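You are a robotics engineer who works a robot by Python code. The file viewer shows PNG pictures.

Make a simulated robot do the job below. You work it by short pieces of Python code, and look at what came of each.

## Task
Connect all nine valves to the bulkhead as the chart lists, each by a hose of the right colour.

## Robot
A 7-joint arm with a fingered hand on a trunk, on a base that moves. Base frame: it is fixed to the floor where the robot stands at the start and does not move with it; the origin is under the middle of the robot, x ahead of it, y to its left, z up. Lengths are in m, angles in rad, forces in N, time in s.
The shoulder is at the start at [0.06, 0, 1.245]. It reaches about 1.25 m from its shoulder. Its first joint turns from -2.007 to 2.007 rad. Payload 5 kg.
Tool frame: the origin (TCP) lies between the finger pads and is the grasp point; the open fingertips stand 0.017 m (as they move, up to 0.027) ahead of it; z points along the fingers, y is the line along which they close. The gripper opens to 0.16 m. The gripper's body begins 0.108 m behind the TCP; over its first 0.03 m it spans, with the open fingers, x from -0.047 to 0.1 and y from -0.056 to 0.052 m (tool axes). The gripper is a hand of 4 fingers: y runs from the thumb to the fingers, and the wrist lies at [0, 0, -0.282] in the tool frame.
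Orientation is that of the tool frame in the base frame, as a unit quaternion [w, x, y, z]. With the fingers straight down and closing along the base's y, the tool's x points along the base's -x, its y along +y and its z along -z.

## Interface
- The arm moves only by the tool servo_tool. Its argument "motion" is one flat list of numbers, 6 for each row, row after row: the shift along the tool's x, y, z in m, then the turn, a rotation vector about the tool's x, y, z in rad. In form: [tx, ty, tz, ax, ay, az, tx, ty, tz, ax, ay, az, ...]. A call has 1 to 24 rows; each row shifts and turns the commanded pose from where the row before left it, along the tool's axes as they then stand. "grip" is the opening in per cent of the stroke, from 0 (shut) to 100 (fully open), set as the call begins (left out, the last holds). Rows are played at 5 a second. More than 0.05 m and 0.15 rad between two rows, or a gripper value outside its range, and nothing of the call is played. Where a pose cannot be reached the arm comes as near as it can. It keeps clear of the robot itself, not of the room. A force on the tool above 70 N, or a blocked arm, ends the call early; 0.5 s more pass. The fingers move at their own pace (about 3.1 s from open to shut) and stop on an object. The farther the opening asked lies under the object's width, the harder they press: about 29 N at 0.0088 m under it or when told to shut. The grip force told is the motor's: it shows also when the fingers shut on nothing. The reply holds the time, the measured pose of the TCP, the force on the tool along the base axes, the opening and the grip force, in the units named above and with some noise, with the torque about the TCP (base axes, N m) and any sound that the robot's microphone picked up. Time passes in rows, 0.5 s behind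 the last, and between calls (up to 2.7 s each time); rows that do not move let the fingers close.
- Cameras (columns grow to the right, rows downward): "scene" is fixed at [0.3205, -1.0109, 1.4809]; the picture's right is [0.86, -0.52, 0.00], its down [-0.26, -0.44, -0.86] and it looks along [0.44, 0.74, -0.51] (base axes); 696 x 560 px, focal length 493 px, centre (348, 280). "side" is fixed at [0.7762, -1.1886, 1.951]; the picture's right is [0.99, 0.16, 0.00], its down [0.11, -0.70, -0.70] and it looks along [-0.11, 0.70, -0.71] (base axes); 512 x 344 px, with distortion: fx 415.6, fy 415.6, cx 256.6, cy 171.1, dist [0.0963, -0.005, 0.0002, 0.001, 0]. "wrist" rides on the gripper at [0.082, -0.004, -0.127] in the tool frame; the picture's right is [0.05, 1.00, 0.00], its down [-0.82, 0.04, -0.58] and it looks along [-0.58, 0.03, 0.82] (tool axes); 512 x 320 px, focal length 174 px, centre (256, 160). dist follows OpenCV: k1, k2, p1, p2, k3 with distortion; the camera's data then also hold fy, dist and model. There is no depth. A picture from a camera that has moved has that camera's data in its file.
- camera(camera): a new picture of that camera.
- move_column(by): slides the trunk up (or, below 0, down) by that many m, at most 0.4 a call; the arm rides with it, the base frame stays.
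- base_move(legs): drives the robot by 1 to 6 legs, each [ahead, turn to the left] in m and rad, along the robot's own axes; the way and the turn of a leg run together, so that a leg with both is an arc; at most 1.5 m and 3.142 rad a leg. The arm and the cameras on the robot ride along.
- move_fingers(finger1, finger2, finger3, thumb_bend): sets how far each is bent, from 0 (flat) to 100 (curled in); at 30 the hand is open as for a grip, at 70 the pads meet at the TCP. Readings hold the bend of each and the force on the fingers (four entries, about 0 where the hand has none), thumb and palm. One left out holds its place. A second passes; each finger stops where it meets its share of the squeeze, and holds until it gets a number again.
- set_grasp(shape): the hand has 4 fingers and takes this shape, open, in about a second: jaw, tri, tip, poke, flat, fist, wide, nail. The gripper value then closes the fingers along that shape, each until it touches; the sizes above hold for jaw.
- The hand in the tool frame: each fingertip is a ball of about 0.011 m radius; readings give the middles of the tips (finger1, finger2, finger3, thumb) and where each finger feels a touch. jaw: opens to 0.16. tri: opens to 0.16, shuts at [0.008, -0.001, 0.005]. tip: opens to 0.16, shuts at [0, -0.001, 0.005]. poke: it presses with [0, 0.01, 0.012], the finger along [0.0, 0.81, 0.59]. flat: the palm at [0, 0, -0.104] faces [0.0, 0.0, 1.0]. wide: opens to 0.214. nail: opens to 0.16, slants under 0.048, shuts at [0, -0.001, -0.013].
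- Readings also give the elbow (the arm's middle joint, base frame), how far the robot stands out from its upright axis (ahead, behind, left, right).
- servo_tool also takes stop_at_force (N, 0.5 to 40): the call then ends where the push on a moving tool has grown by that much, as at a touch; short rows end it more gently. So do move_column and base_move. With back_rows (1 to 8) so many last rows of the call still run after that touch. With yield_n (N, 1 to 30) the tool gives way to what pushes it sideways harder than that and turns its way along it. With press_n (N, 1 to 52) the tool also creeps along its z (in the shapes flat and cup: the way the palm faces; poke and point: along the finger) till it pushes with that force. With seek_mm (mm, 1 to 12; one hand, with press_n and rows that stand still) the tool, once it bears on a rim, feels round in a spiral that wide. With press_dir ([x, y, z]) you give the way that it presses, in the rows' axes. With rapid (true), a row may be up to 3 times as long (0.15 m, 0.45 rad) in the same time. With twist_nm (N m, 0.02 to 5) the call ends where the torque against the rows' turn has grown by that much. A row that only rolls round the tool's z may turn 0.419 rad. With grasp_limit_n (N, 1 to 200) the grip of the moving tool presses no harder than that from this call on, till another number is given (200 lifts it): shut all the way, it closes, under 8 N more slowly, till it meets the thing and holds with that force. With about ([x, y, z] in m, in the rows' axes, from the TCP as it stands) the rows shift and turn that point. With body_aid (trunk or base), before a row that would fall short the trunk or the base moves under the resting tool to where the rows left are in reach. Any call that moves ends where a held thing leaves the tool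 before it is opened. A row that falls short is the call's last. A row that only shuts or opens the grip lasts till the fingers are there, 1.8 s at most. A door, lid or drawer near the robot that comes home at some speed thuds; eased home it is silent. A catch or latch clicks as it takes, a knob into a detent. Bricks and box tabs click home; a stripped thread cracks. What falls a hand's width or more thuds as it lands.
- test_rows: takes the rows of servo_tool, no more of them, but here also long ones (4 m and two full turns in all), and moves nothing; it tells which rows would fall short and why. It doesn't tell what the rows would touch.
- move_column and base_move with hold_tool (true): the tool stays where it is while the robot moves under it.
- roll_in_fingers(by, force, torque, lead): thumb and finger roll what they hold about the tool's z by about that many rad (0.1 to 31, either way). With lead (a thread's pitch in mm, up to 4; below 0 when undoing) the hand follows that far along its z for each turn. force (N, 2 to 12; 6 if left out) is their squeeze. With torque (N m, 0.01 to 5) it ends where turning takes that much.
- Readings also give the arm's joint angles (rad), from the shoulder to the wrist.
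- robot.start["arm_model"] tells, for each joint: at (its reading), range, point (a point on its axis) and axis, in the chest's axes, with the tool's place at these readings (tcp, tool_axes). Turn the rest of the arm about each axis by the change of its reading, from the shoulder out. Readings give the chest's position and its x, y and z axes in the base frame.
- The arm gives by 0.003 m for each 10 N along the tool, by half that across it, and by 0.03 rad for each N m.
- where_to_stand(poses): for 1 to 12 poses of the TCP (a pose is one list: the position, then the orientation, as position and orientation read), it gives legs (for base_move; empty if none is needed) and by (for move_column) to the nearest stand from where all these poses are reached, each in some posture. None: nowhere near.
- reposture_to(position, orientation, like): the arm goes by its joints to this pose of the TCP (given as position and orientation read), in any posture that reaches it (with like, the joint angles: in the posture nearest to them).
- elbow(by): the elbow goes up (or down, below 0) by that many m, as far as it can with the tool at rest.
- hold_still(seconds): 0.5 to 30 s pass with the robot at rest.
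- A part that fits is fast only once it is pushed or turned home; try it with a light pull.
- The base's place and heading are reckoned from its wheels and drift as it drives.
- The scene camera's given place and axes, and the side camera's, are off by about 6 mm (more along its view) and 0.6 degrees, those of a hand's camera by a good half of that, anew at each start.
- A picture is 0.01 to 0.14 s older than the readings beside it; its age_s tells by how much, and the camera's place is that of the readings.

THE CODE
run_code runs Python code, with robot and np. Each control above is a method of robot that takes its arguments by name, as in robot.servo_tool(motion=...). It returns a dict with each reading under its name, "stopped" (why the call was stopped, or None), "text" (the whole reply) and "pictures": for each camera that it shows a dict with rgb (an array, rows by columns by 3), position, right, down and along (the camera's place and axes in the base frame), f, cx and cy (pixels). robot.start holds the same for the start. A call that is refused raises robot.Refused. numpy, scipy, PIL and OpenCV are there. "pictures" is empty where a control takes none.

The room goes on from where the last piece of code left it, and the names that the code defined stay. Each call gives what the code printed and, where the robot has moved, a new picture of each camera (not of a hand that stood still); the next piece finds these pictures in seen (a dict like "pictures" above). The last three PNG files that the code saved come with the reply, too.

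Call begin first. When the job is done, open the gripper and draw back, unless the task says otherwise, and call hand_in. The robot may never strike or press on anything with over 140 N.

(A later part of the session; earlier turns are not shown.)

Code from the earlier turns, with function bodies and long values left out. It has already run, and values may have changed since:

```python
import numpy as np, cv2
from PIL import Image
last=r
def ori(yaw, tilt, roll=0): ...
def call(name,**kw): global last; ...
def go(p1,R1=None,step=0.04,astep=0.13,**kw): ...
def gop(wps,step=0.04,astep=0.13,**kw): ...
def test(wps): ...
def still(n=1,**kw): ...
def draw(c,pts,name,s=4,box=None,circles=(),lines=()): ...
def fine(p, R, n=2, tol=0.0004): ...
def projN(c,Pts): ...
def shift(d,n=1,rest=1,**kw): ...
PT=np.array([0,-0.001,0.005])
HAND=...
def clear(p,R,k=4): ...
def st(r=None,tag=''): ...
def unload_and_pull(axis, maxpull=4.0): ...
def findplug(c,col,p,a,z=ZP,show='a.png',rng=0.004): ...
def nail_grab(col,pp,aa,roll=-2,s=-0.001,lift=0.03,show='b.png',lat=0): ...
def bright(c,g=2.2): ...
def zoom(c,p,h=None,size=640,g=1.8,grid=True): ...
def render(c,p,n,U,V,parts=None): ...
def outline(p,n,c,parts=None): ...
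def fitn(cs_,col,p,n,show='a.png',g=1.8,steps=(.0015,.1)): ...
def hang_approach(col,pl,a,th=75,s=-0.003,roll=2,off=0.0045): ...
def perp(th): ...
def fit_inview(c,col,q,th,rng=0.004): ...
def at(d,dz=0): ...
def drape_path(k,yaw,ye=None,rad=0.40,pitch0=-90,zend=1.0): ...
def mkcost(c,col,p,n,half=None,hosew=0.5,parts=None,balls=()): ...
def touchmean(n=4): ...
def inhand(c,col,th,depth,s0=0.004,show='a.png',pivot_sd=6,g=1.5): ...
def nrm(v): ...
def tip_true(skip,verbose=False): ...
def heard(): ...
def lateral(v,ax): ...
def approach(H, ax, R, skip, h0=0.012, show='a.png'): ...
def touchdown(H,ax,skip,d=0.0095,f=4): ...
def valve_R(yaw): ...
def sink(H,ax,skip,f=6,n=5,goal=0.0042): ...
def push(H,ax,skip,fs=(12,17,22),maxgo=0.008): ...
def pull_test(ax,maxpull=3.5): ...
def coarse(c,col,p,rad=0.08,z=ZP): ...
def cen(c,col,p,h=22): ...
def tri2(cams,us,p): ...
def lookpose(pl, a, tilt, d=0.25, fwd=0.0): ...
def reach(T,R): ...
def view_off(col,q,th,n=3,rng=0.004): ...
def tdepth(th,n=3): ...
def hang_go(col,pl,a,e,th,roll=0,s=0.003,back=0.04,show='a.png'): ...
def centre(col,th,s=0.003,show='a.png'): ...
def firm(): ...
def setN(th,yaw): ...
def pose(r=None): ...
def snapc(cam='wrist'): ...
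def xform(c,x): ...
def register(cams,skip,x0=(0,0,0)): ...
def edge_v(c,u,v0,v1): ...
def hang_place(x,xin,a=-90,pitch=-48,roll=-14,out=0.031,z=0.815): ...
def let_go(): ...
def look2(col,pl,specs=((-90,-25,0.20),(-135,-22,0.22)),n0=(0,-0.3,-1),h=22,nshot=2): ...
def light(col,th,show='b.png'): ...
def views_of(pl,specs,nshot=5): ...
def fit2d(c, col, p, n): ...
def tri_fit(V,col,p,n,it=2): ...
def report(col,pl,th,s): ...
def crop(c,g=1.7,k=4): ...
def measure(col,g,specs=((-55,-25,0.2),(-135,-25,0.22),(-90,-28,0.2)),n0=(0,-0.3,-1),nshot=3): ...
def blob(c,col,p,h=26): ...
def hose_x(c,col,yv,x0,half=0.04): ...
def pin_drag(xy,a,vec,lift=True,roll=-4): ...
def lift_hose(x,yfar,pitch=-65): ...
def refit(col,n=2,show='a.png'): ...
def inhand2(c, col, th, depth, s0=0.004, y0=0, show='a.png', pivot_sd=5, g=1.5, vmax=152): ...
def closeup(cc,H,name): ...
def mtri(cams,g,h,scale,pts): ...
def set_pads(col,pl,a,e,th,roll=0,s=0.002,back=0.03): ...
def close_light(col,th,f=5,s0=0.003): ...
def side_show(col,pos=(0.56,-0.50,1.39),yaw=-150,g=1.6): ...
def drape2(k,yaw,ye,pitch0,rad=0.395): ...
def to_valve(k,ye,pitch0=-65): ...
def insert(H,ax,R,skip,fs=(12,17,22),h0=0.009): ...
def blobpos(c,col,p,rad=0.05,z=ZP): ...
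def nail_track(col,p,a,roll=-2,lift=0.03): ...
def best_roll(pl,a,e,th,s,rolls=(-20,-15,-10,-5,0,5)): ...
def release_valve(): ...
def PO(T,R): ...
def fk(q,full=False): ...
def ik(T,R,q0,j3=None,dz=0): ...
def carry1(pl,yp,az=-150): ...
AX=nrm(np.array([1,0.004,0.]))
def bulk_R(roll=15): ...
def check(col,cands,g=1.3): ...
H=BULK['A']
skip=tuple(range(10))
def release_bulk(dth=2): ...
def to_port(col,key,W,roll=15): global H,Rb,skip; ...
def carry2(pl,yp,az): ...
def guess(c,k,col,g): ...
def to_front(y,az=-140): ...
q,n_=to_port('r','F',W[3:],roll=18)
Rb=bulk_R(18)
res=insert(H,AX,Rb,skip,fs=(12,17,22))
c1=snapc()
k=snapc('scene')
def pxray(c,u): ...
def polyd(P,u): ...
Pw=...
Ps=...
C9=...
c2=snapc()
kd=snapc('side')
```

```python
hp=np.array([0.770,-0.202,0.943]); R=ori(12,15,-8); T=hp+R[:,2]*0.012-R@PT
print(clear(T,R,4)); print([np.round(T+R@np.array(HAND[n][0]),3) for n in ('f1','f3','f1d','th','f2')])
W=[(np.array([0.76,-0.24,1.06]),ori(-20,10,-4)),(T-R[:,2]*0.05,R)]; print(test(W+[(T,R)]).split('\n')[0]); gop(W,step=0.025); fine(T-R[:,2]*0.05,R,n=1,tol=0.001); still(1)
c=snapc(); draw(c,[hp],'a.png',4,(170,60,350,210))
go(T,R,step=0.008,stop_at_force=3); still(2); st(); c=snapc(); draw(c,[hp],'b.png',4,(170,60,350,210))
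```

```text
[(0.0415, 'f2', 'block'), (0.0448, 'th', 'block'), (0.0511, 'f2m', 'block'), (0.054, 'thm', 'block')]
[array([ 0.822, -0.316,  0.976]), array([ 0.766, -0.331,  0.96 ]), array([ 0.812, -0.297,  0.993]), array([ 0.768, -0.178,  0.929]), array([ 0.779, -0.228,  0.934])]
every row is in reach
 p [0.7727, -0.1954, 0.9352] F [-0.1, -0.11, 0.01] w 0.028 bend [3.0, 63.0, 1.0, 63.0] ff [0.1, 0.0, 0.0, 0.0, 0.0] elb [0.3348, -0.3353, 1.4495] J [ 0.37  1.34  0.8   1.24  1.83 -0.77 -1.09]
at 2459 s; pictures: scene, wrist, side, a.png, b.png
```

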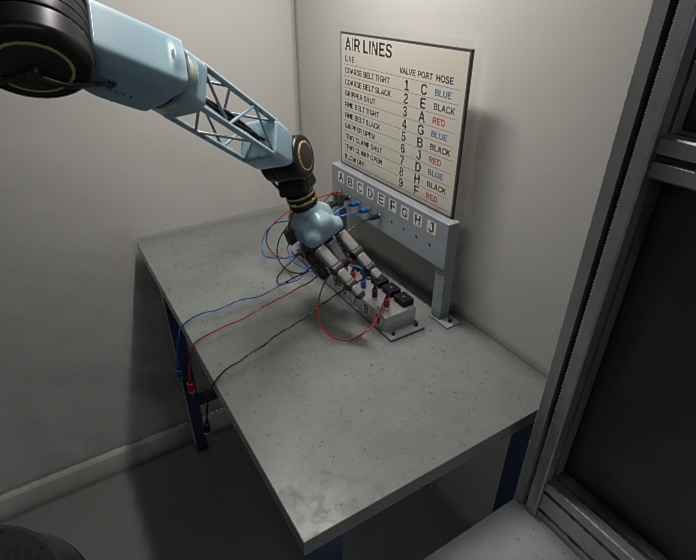

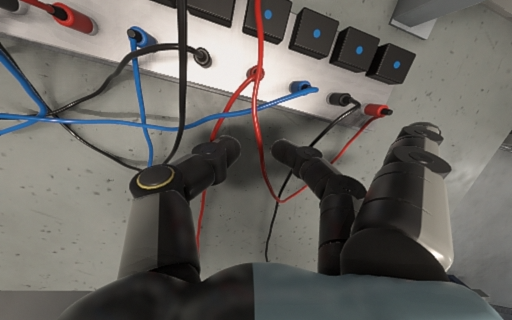

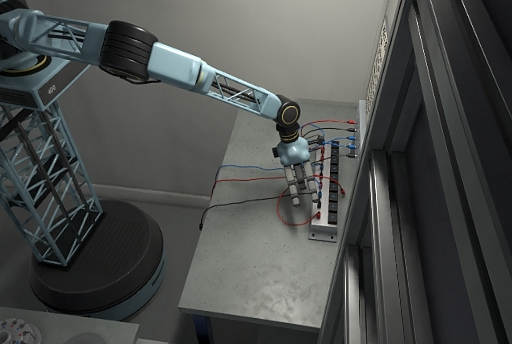

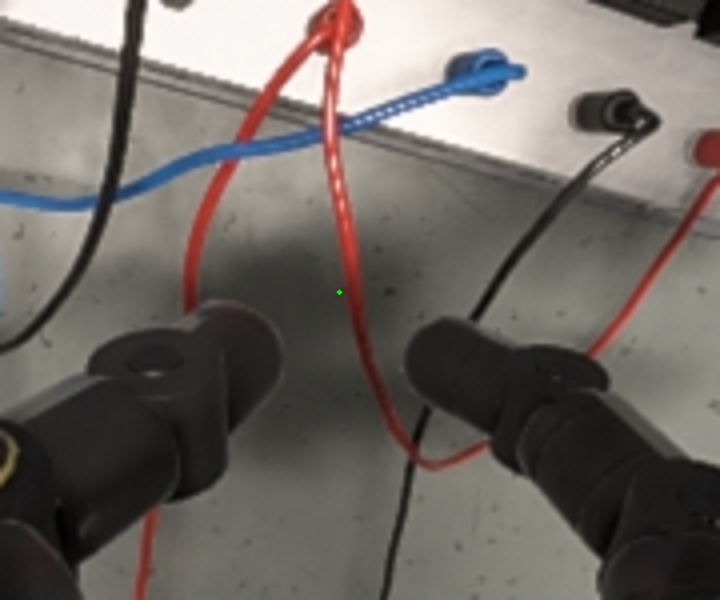

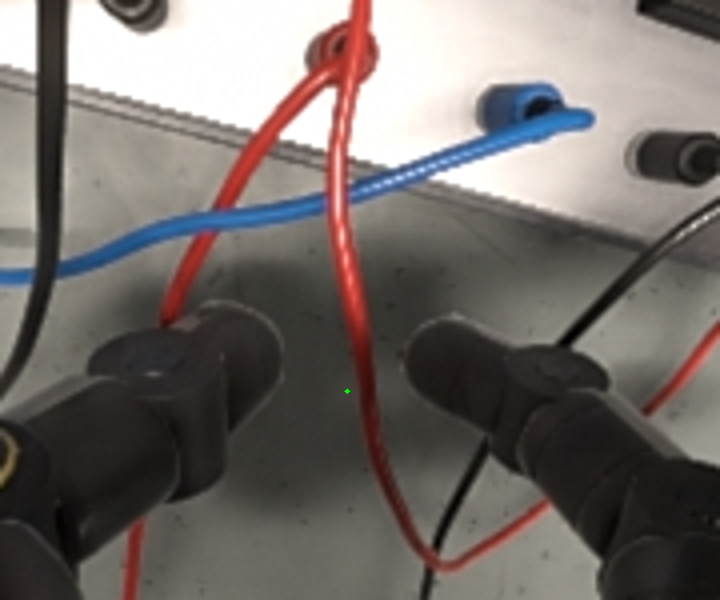

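```python
shift(R[:,2]*0.004+R[:,1]*0.003,n=2,rest=0,stop_at_force=3)
still(5,grip=0,grasp_limit_n=4); call('move_fingers',finger1=0,finger3=0); st()
shift([0.008,0,0.03],n=4,rest=1); st(); c=snapc(); draw(c,[],'a.png',4,(170,40,350,210))
kd=snapc('side'); draw(bright(kd,1.4),[],'b.png',7,(250,130,380,250))
```

```text
p [0.7753, -0.2006, 0.9312] F [0.09, 0.01, 0.1] w 0.1149 bend [9.0, 71.0, 7.0, 70.0] ff [0.0, 0.0, 0.0, 0.0, 0.0] elb [0.336, -0.3362, 1.4452] J [ 0.37  1.35  0.8   1.23  1.83 -0.77 -1.1 ] 
 p [0.7823, -0.199, 0.9632] F [0.5, -0.1, -0.2] w 0.1082 bend [15.0, 71.0, 7.0, 70.0] ff [0.0, 0.1, 0.0, 0.1, 0.0] elb [0.3315, -0.3385, 1.4584] J [ 0.38  1.33  0.83  1.22  1.85 -0.81 -1.13]
at 2465 s; pictures: scene, wrist, side, a.png, b.png
```

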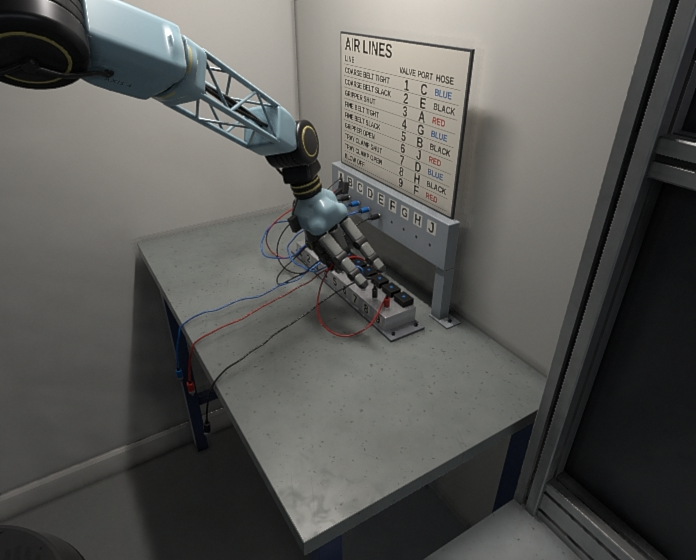

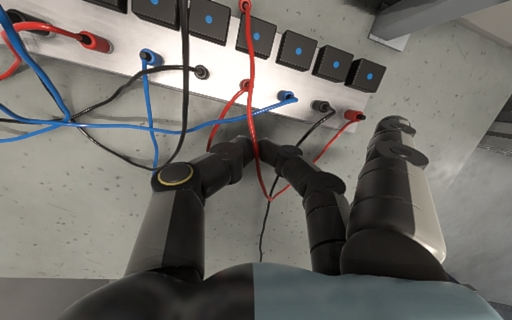

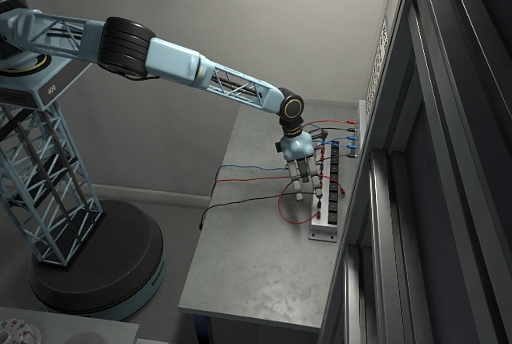

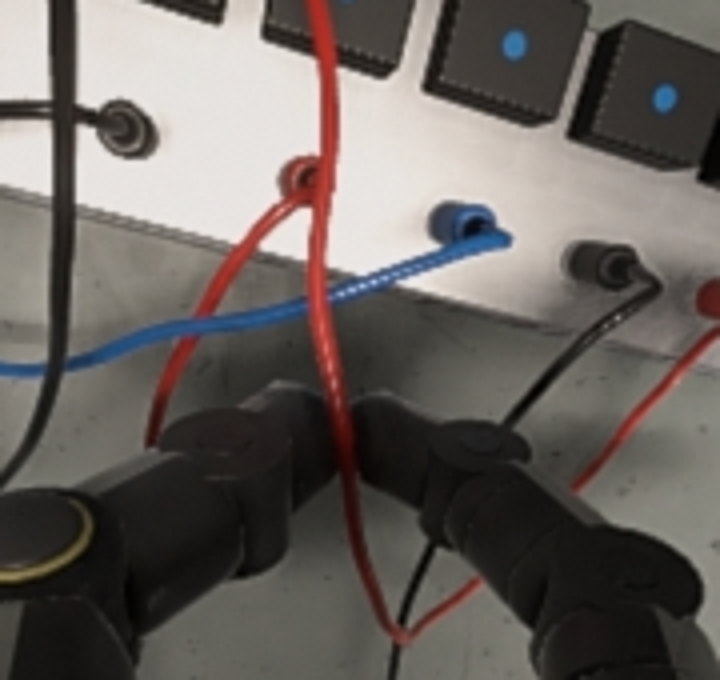

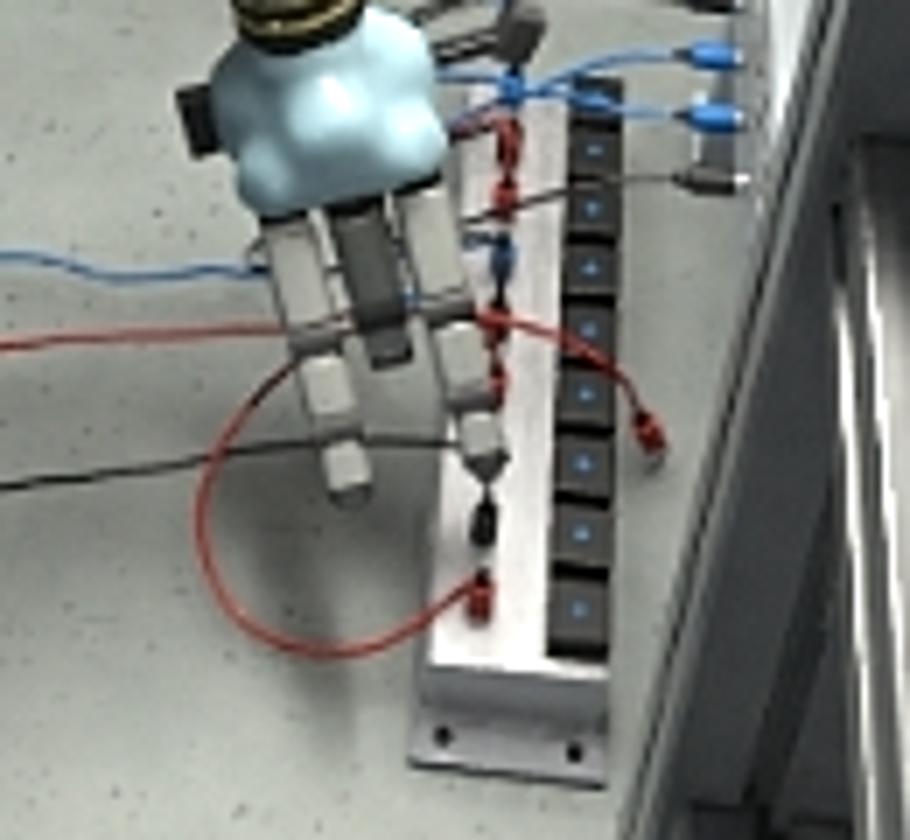

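```python
R2=ori(8,22,-4)
W=[(np.array([0.805,-0.2,1.02]),ori(10,18,-6)),(np.array([0.835,-0.2,1.08]),R2),(np.array([0.845,-0.205,1.15]),R2)]
print(test(W).split('\n')[0],[clear(*w,1) for w in W]); gop(W,step=0.008); still(3); st()
k=snapc('scene'); draw(bright(k,1.5),[],'a.png',5,(250,130,460,360))
```

```text
every row is in reach [[(0.0809, 'f1', 'bulk')], [(0.062, 'f1', 'bulk')], [(0.0555, 'cam', 'chart')]]
 p [0.8464, -0.1983, 1.1489] F [0.08, -0.28, -0.21] w 0.1044 bend [17.0, 71.0, 15.0, 70.0] ff [0.0, 0.0, 0.0, 0.1, 0.0] elb [0.3148, -0.3373, 1.5217] J [ 0.4   1.21  0.98  1.09  1.99 -0.93 -1.24]
at 2474 s; pictures: scene, wrist, side, a.png
```

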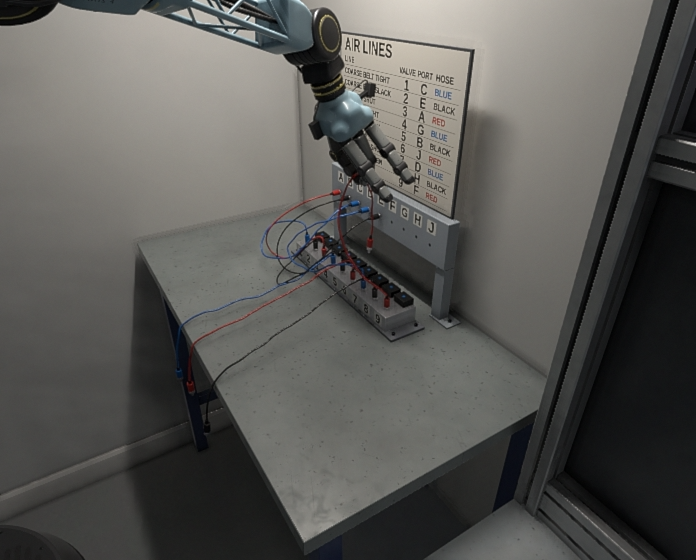

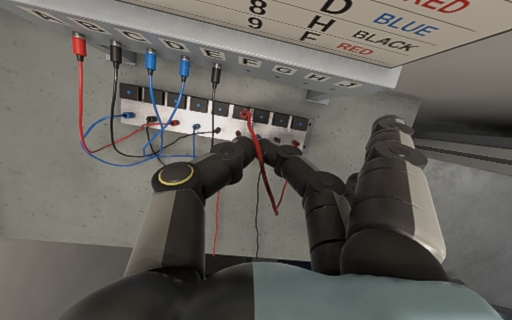

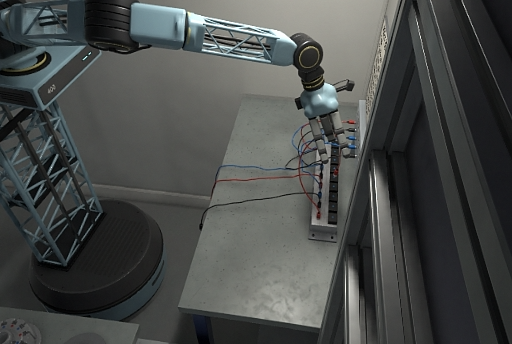

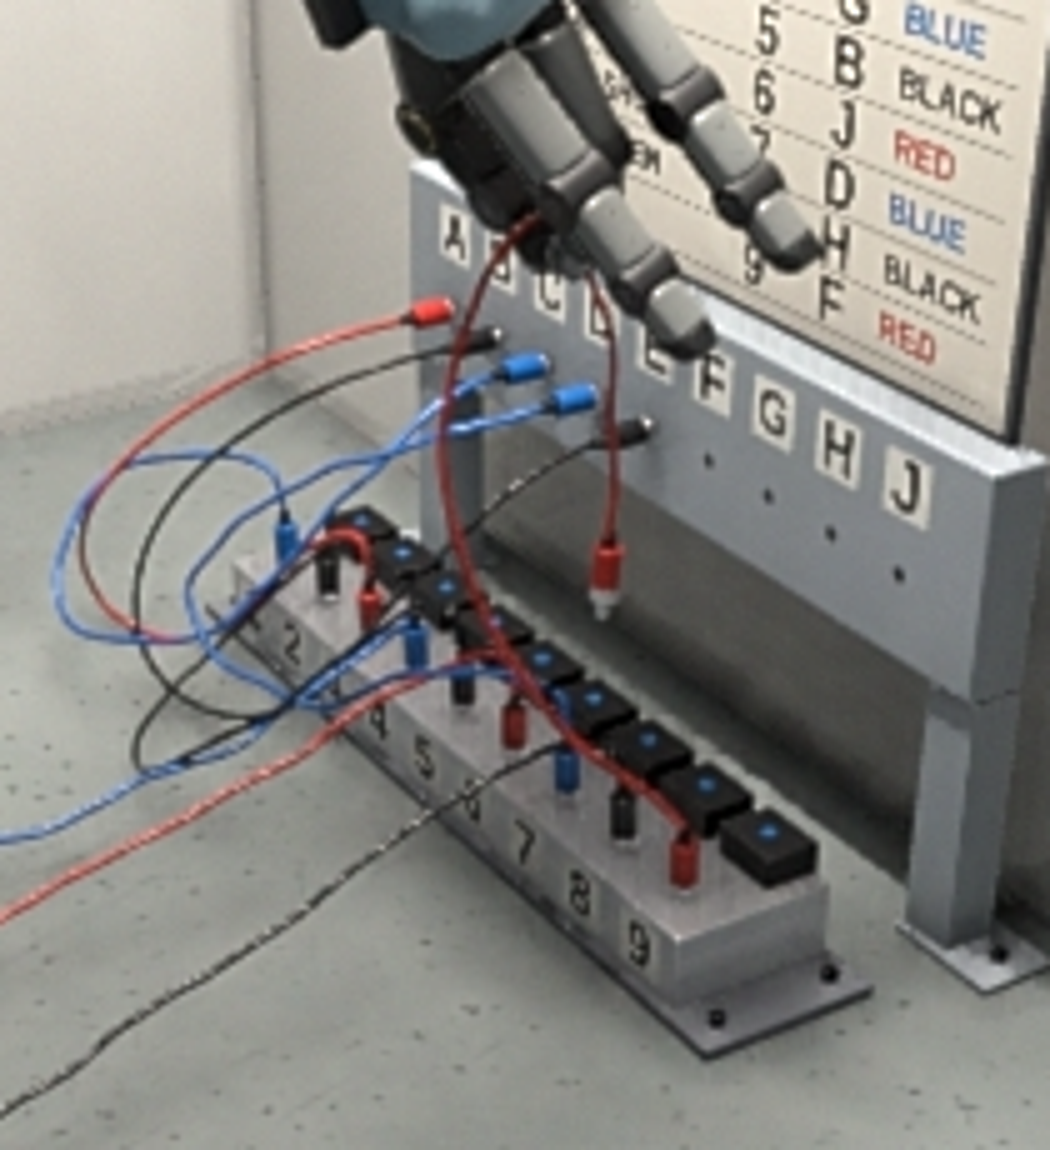

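```python
W=[(np.array([0.825,-0.32,1.17]),ori(-15,15,0)),(np.array([0.78,-0.43,1.16]),ori(-60,5,0)),(np.array([0.68,-0.45,1.13]),ori(-120,0,0)),(np.array([0.57,-0.42,1.09]),ori(-160,0,0))]
print(test(W).split('\n')[0],[clear(*w,1) for w in W]); gop(W,step=0.01,astep=0.07); still(3); st()
k=snapc('scene'); draw(bright(k,1.5),[],'a.png',4,(180,180,460,440))
```

```text
every row is in reach [[(0.0554, 'cam', 'chart')], [(0.1079, 'thp', 'chart')], [(0.2138, 'b1', 'chart')], [(0.222, 'f2', 'table')]]
STOPPED stopped in row 10: the held thing left the tool; the commanded pose is now the measured one
 p [0.8341, -0.2719, 1.162] F [0.15, 0.28, -0.38] w 0.0999 bend [21.0, 71.0, 23.0, 70.0] ff [0.0, 0.0, 0.0, 0.0, 0.0] elb [0.3066, -0.3535, 1.5231] J [ 0.45  1.21  0.98  1.02  2.06 -1.04 -1.12] stopped in row 3: the held thing left the tool; the commanded pose is now the measured one
   >> stopped in row 3: the held thing left the tool; the commanded pose is now the measured one
at 2482 s; pictures: scene, wrist, side, a.png
```

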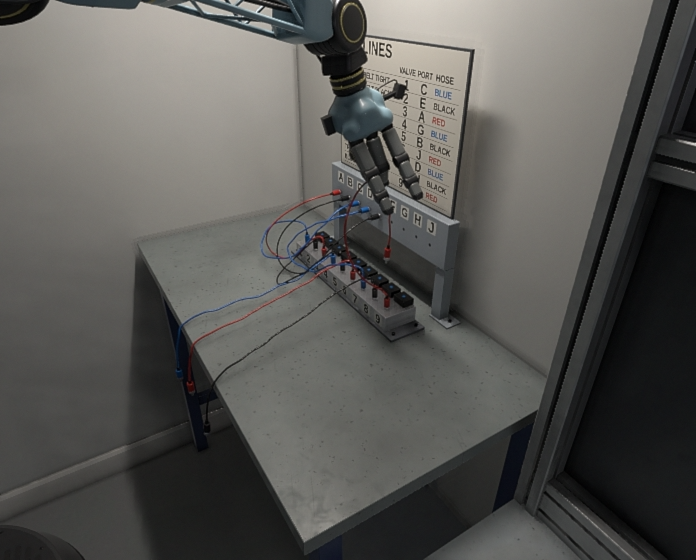

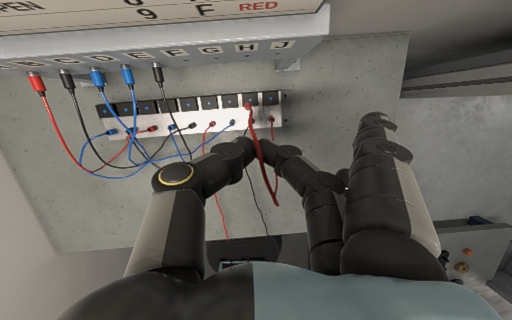

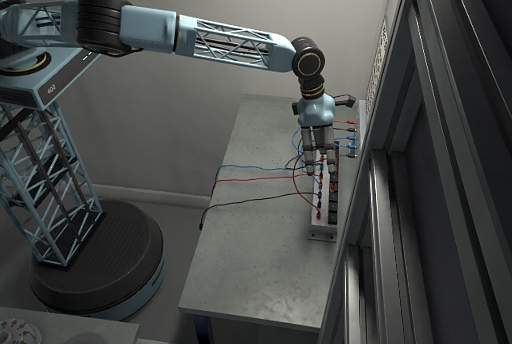

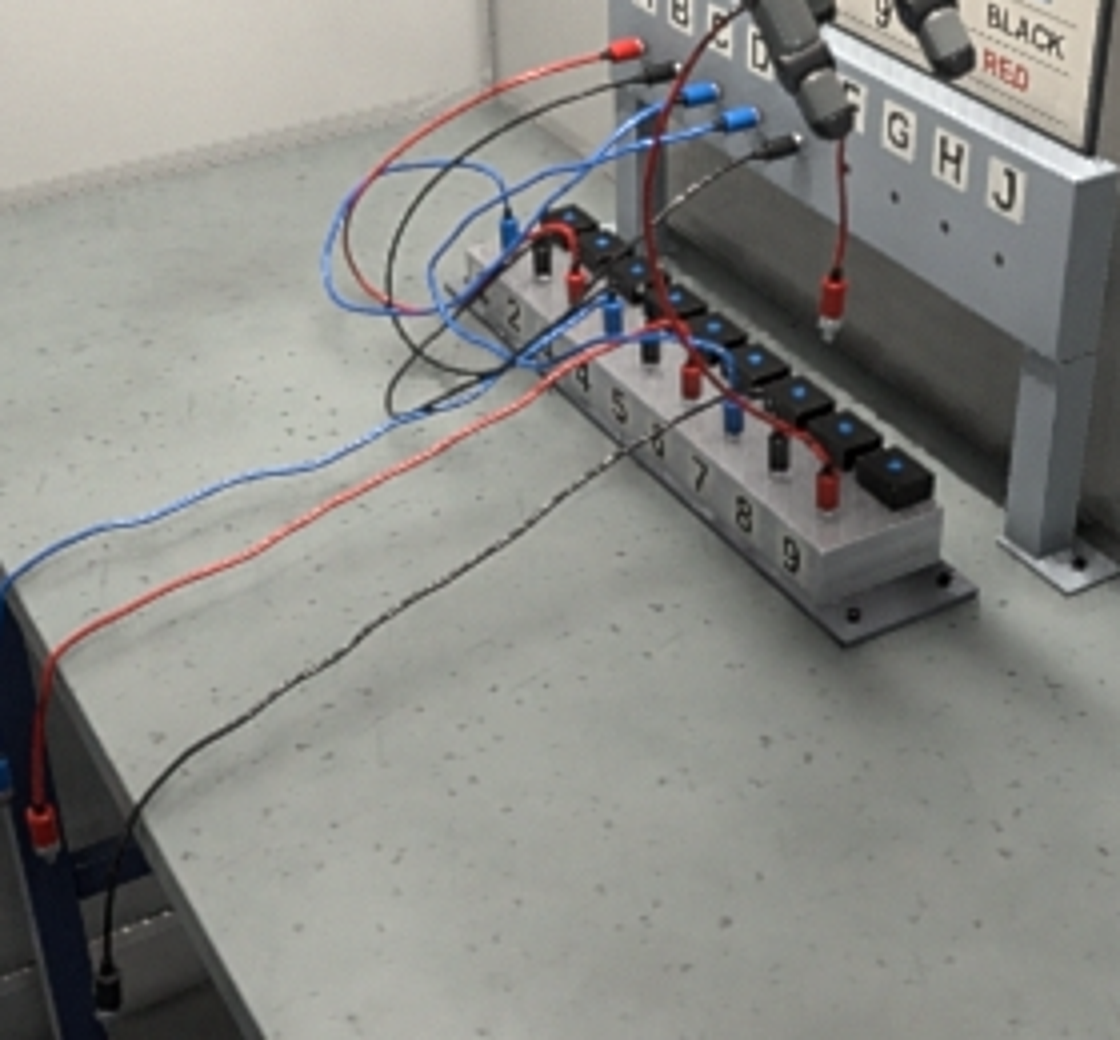

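```python
call('move_fingers',finger1=0,finger3=0,finger2=72,thumb_bend=71); st()
def go_retry(w,step=0.01,astep=0.07,n=8):
    for i in range(n):
        go(*w,step=step,astep=astep)
        if not last['stopped']: return True
        if 'left the tool' not in last['stopped']: return False
for w in W:
    if not go_retry(w): break
still(3); st()
k=snapc('scene'); draw(bright(k,1.5),[],'a.png',4,(180,180,460,440))
```

```text
p [0.8341, -0.2719, 1.162] F [-0.37, -0.06, -0.39] w 0.0965 bend [23.0, 70.0, 25.0, 71.0] ff [0.0, 0.1, 0.0, 0.1, 0.1] elb [0.3066, -0.3535, 1.5231] J [ 0.45  1.21  0.98  1.02  2.06 -1.04 -1.12] 
 p [0.5738, -0.4155, 1.0918] F [0.69, 0.18, -0.05] w 0.0968 bend [23.0, 71.0, 25.0, 71.0] ff [0.0, 0.0, 0.1, 0.0, 0.0] elb [0.1946, -0.4155, 1.6444] J [ 0.68  0.92  0.6   1.56  2.51 -0.87  1.29]
at 2498 s; pictures: scene, wrist, side, a.png
```

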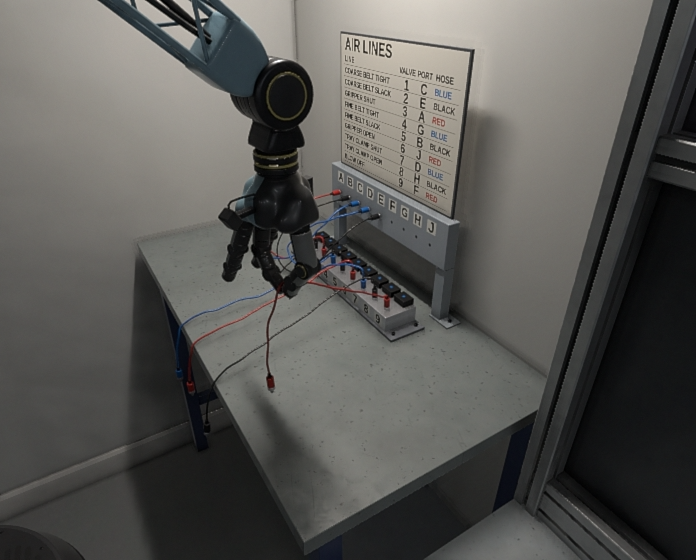

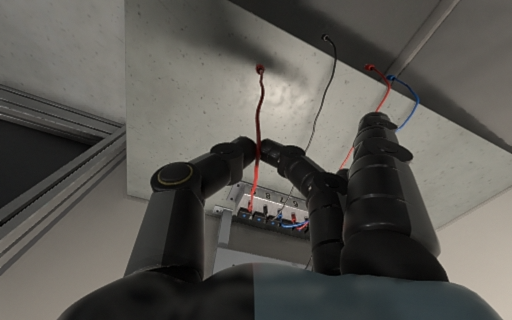

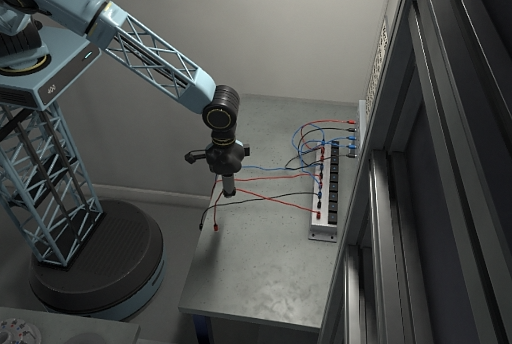

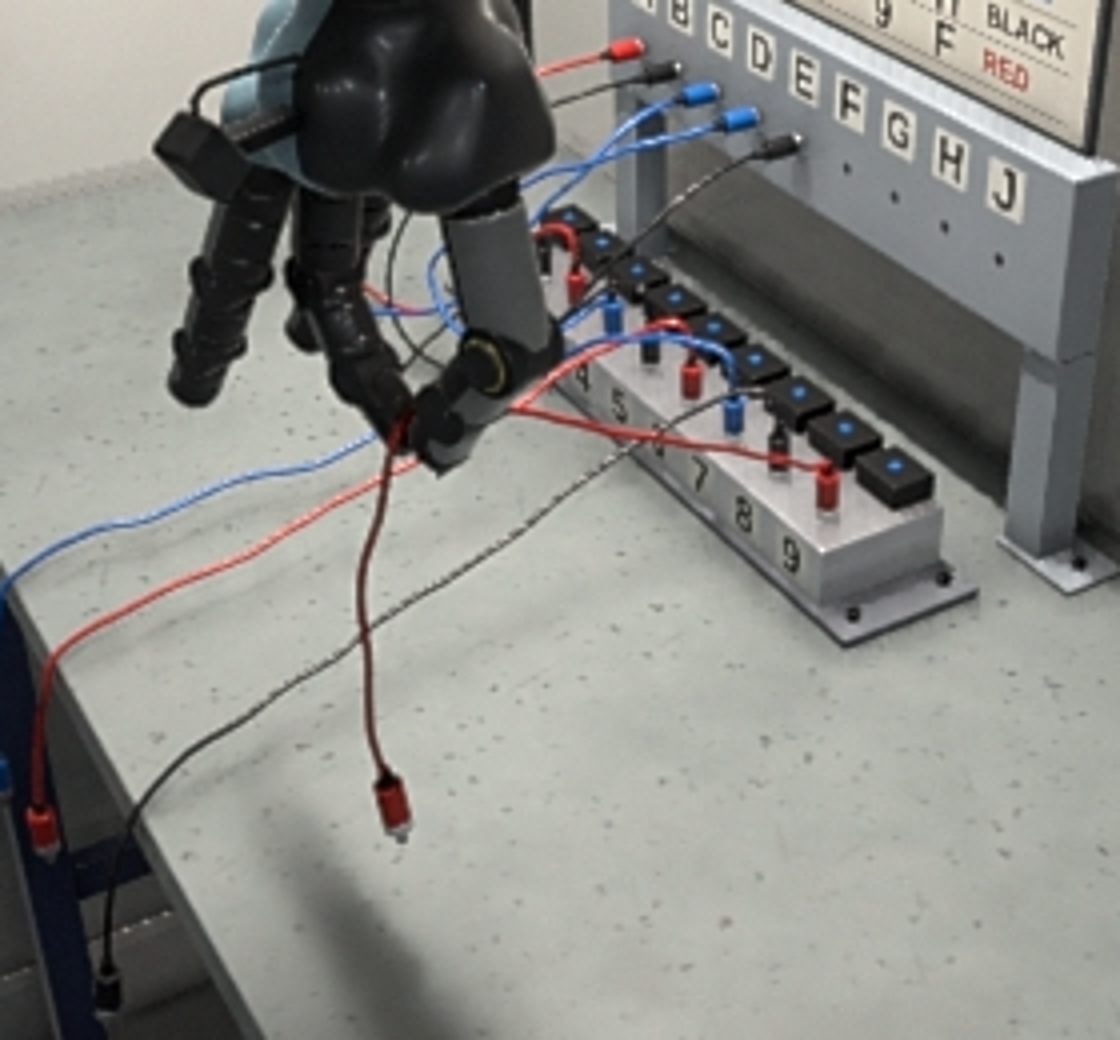

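```python
for w in [(np.array([0.49,-0.405,1.05]),ori(-168,0,0)),(np.array([0.475,-0.40,0.97]),ori(-168,0,0)),(np.array([0.485,-0.40,0.885]),ori(-168,0,0))]:
    for i in range(6):
        go(*w,step=0.008,stop_at_force=3)
        if not last['stopped'] or 'left the tool' not in last['stopped']: break
    st()
    if last['stopped']: break
k=snapc('scene'); draw(bright(k,1.5),[],'a.png',4,(150,250,430,510))
```

```text
STOPPED stopped in row 5: the force on the tool changed by as much as was asked; the commanded pose now lies on the row's line, as far along as the tool got
 p [0.5467, -0.411, 1.0789] F [1.3, 0.5, 0.0] w 0.097 bend [23.0, 70.0, 25.0, 71.0] ff [0.0, 0.1, 0.0, 0.0, 0.1] elb [0.1883, -0.4142, 1.6526] J [ 0.69  0.89  0.58  1.64  2.5  -0.81  1.35] stopped in row 5: the force on the tool changed by as much as was asked; the commanded pose now lies on the row's line, as far along as the tool got
at 2504 s; pictures: scene, wrist, side, a.png
```

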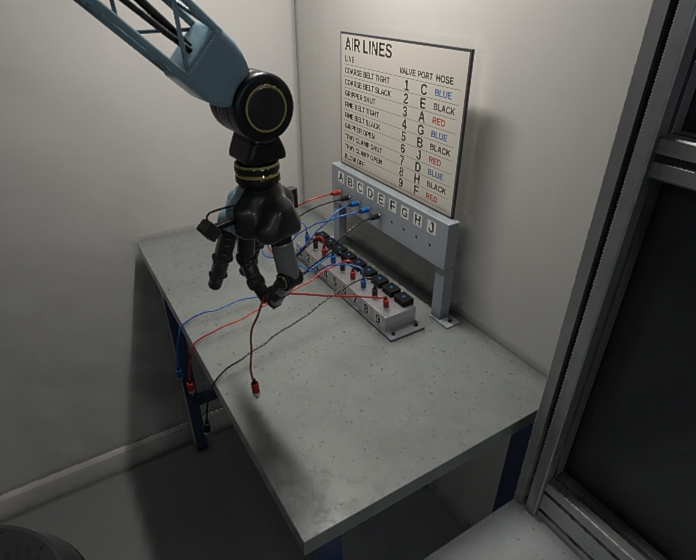

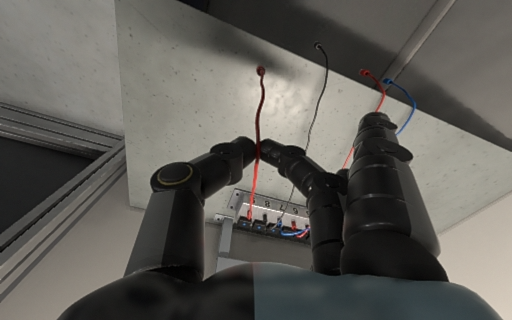

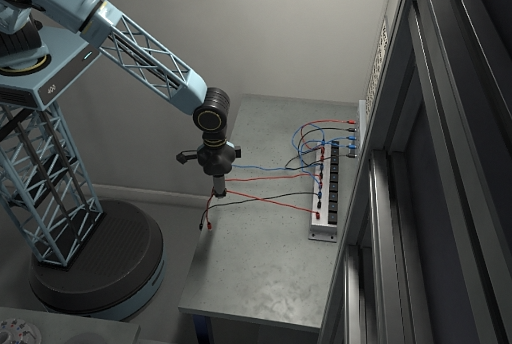

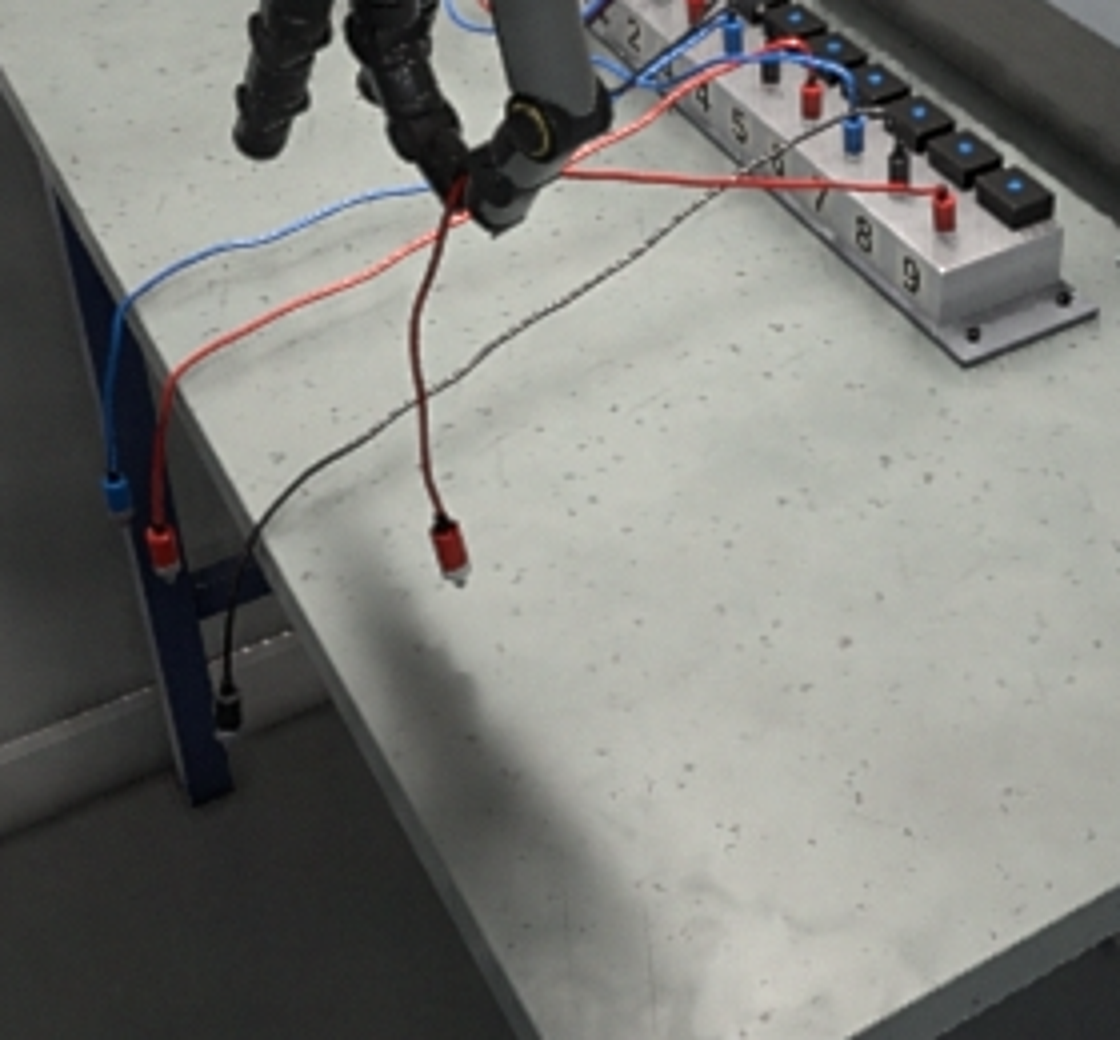

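```python
R3=ori(-172,0,0)
go(np.array([0.528,-0.385,1.03]),R3,step=0.008,stop_at_force=4); still(2); st()
for i in range(8):
    shift([-0.005,0,-0.001],n=1,rest=2); print(pose()[0],last['mean force'])
    if last['mean force'][0]>3.5: break
k=snapc('scene'); draw(bright(k,1.5),[],'a.png',4,(150,250,430,510))
```

```text
p [0.5287, -0.3791, 1.0296] F [0.02, 0.58, 0.27] w 0.097 bend [23.0, 70.0, 25.0, 71.0] ff [0.1, 0.0, 0.0, 0.0, 0.0] elb [0.2098, -0.397, 1.6434] J [ 0.62  0.91  0.5   1.71  2.5  -0.69  1.57] 
[ 0.5224 -0.385   1.0287] [0.13, -0.24, -0.25]
[ 0.5179 -0.3849  1.0283] [1.03, 0.24, 0.05]
[ 0.5138 -0.3851  1.0264] [3.02, 0.94, 0.26]
[ 0.5085 -0.3849  1.0255] [4.34, 0.94, 0.39]
at 2514 s; pictures: scene, wrist, side, a.png
```

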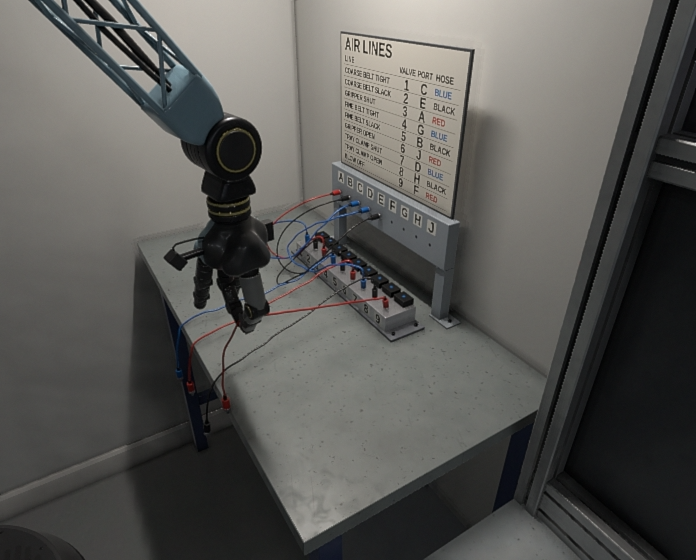

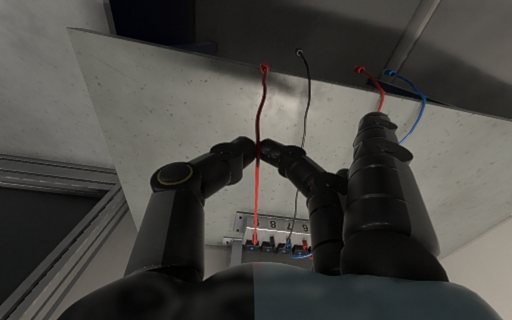

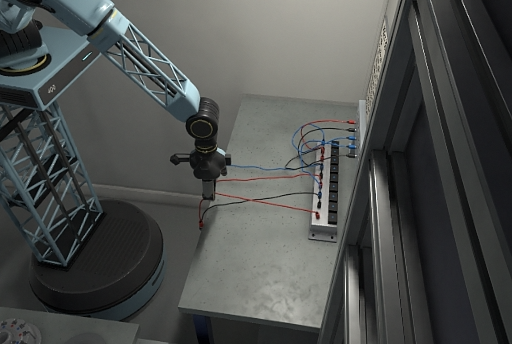

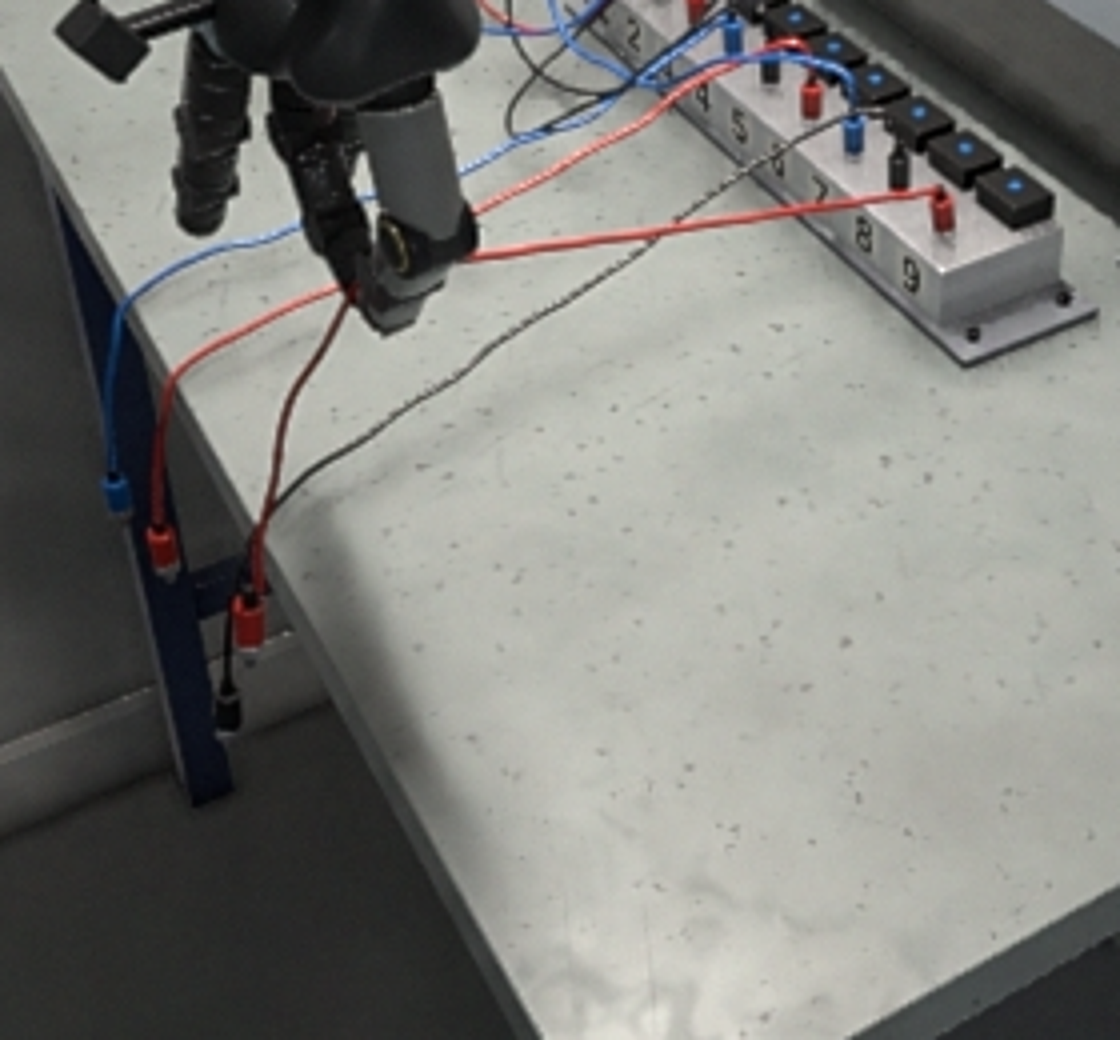

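```python
go(np.array([0.509,-0.383,0.99]),R3,step=0.006,stop_at_force=4); still(2); st()
k=snapc('scene'); im1=draw(bright(k,1.5),[],None,4,(170,300,310,470))
if not last['stopped']:
    go(np.array([0.509,-0.383,0.94]),R3,step=0.006,stop_at_force=4); still(2); st()
k=snapc('scene'); im2=draw(bright(k,1.5),[],None,4,(170,300,310,470)); Image.fromarray(np.hstack([im1,im2])).save('a.png')
```

```text
p [0.5102, -0.3776, 0.9909] F [0.6, 0.08, -0.27] w 0.097 bend [23.0, 70.0, 25.0, 71.0] ff [0.0, 0.0, 0.1, 0.0, 0.0] elb [0.2168, -0.4042, 1.6298] J [ 0.61  0.94  0.47  1.76  2.46 -0.61  1.61] 
 p [0.5114, -0.3792, 0.9399] F [-0.08, 0.63, -0.26] w 0.097 bend [23.0, 70.0, 25.0, 71.0] ff [0.1, 0.0, 0.0, 0.0, 0.1] elb [0.2401, -0.4026, 1.5959] J [ 0.58  1.02  0.42  1.72  2.42 -0.56  1.63]
at 2521 s; pictures: scene, wrist, side, a.png
```

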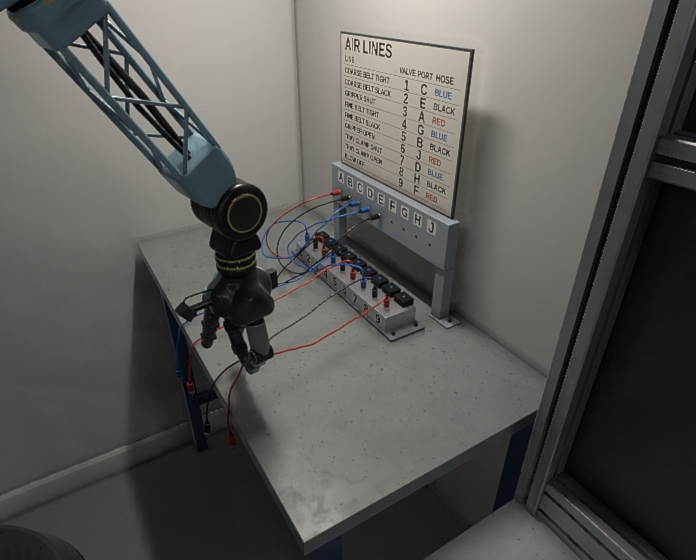

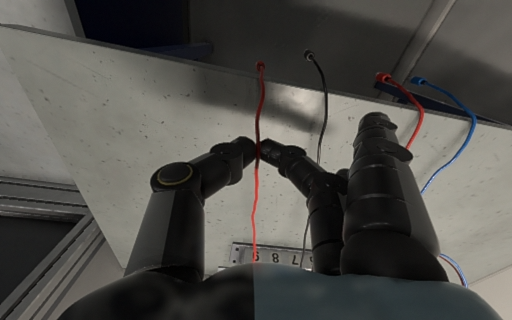

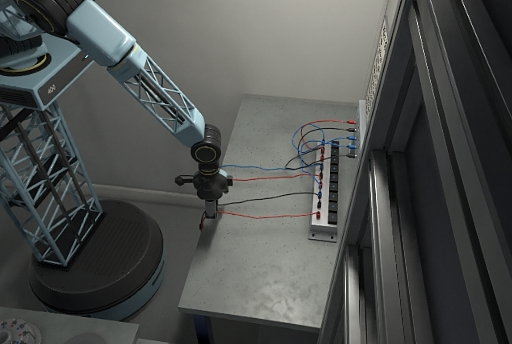

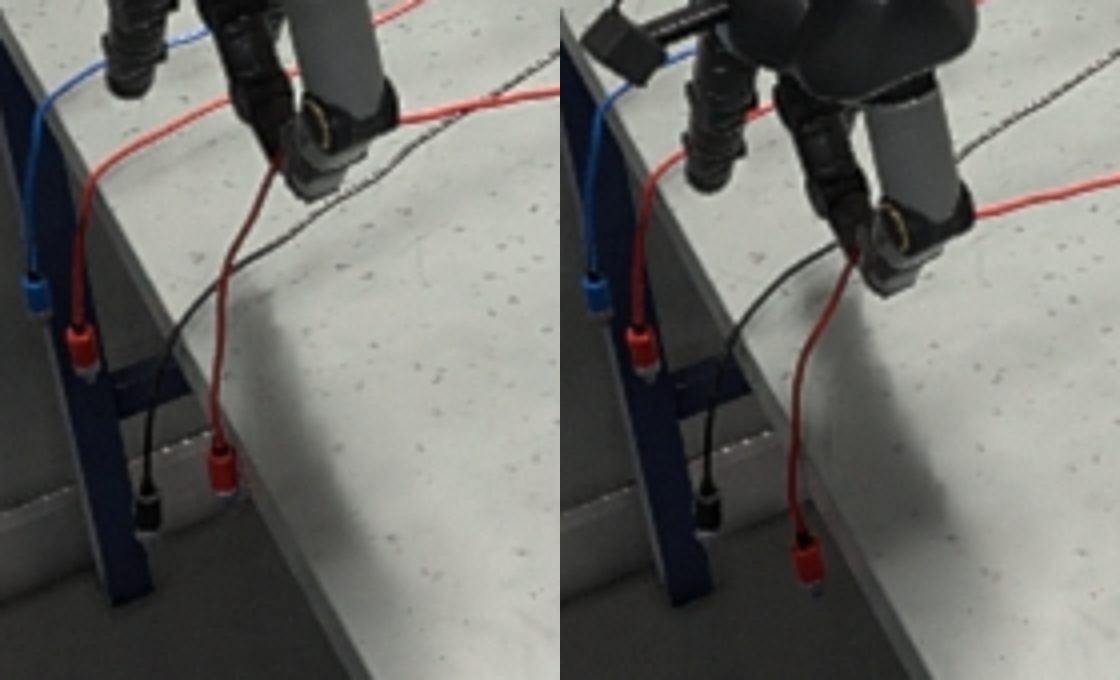

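```python
go(np.array([0.511,-0.385,0.895]),R3,step=0.008,stop_at_force=4); still(5,grip=17); st(); shift([0,0,0.12],n=6,rest=0)
call('set_grasp',shape='tip'); still(3,grip=17)
go(np.array([0.45,-0.38,1.05]),ori(-150,-8),step=0.03); call('elbow',by=-0.2); st()
go(np.array([0.37,-0.39,0.88]),ori(-155,-28),step=0.03); st()
g0=np.array([0.434,-0.385,0.738]); w=lookpose(g0,-160,-32,0.23); go(*w,step=0.025); still(3); c=snapc(); k=snapc('scene'); guess(c,k,'r',g0)
g=tri2([c,k],[cen(c,'r',g0),cen(k,'r',g0,h=16)],g0); print(g)
```

```text
p [0.5126, -0.3788, 0.8936] F [0.0, 0.01, 0.01] w 0.027 bend [3.0, 63.0, 3.0, 63.0] ff [0.1, 0.0, 0.0, 0.1, 0.1] elb [0.2566, -0.4082, 1.5583] J [ 0.56  1.09  0.39  1.69  2.4  -0.52  1.65] 
 p [0.4517, -0.3732, 1.0504] F [-1.0, 0.2, 0.6] w 0.027 bend [2.0, 63.0, 5.0, 63.0] ff [0.0, 0.0, 0.0, 0.0, 0.0] elb [0.0398, -0.6024, 1.4952] J [ 1.23  1.29  1.27  1.99  1.72 -1.05  1.64] 
 p [0.3711, -0.3875, 0.8798] F [0.0, 0.4, 0.3] w 0.027 bend [2.0, 63.0, 5.0, 63.0] ff [0.1, 0.0, 0.1, 0.0, 0.1] elb [-0.112, -0.6445, 1.3317] J [ 1.54  1.58  1.04  2.16  1.13 -0.66  1.82] 
[ 0.439  -0.3869  0.7404]
at 2539 s; pictures: scene, wrist, side, a.png
```

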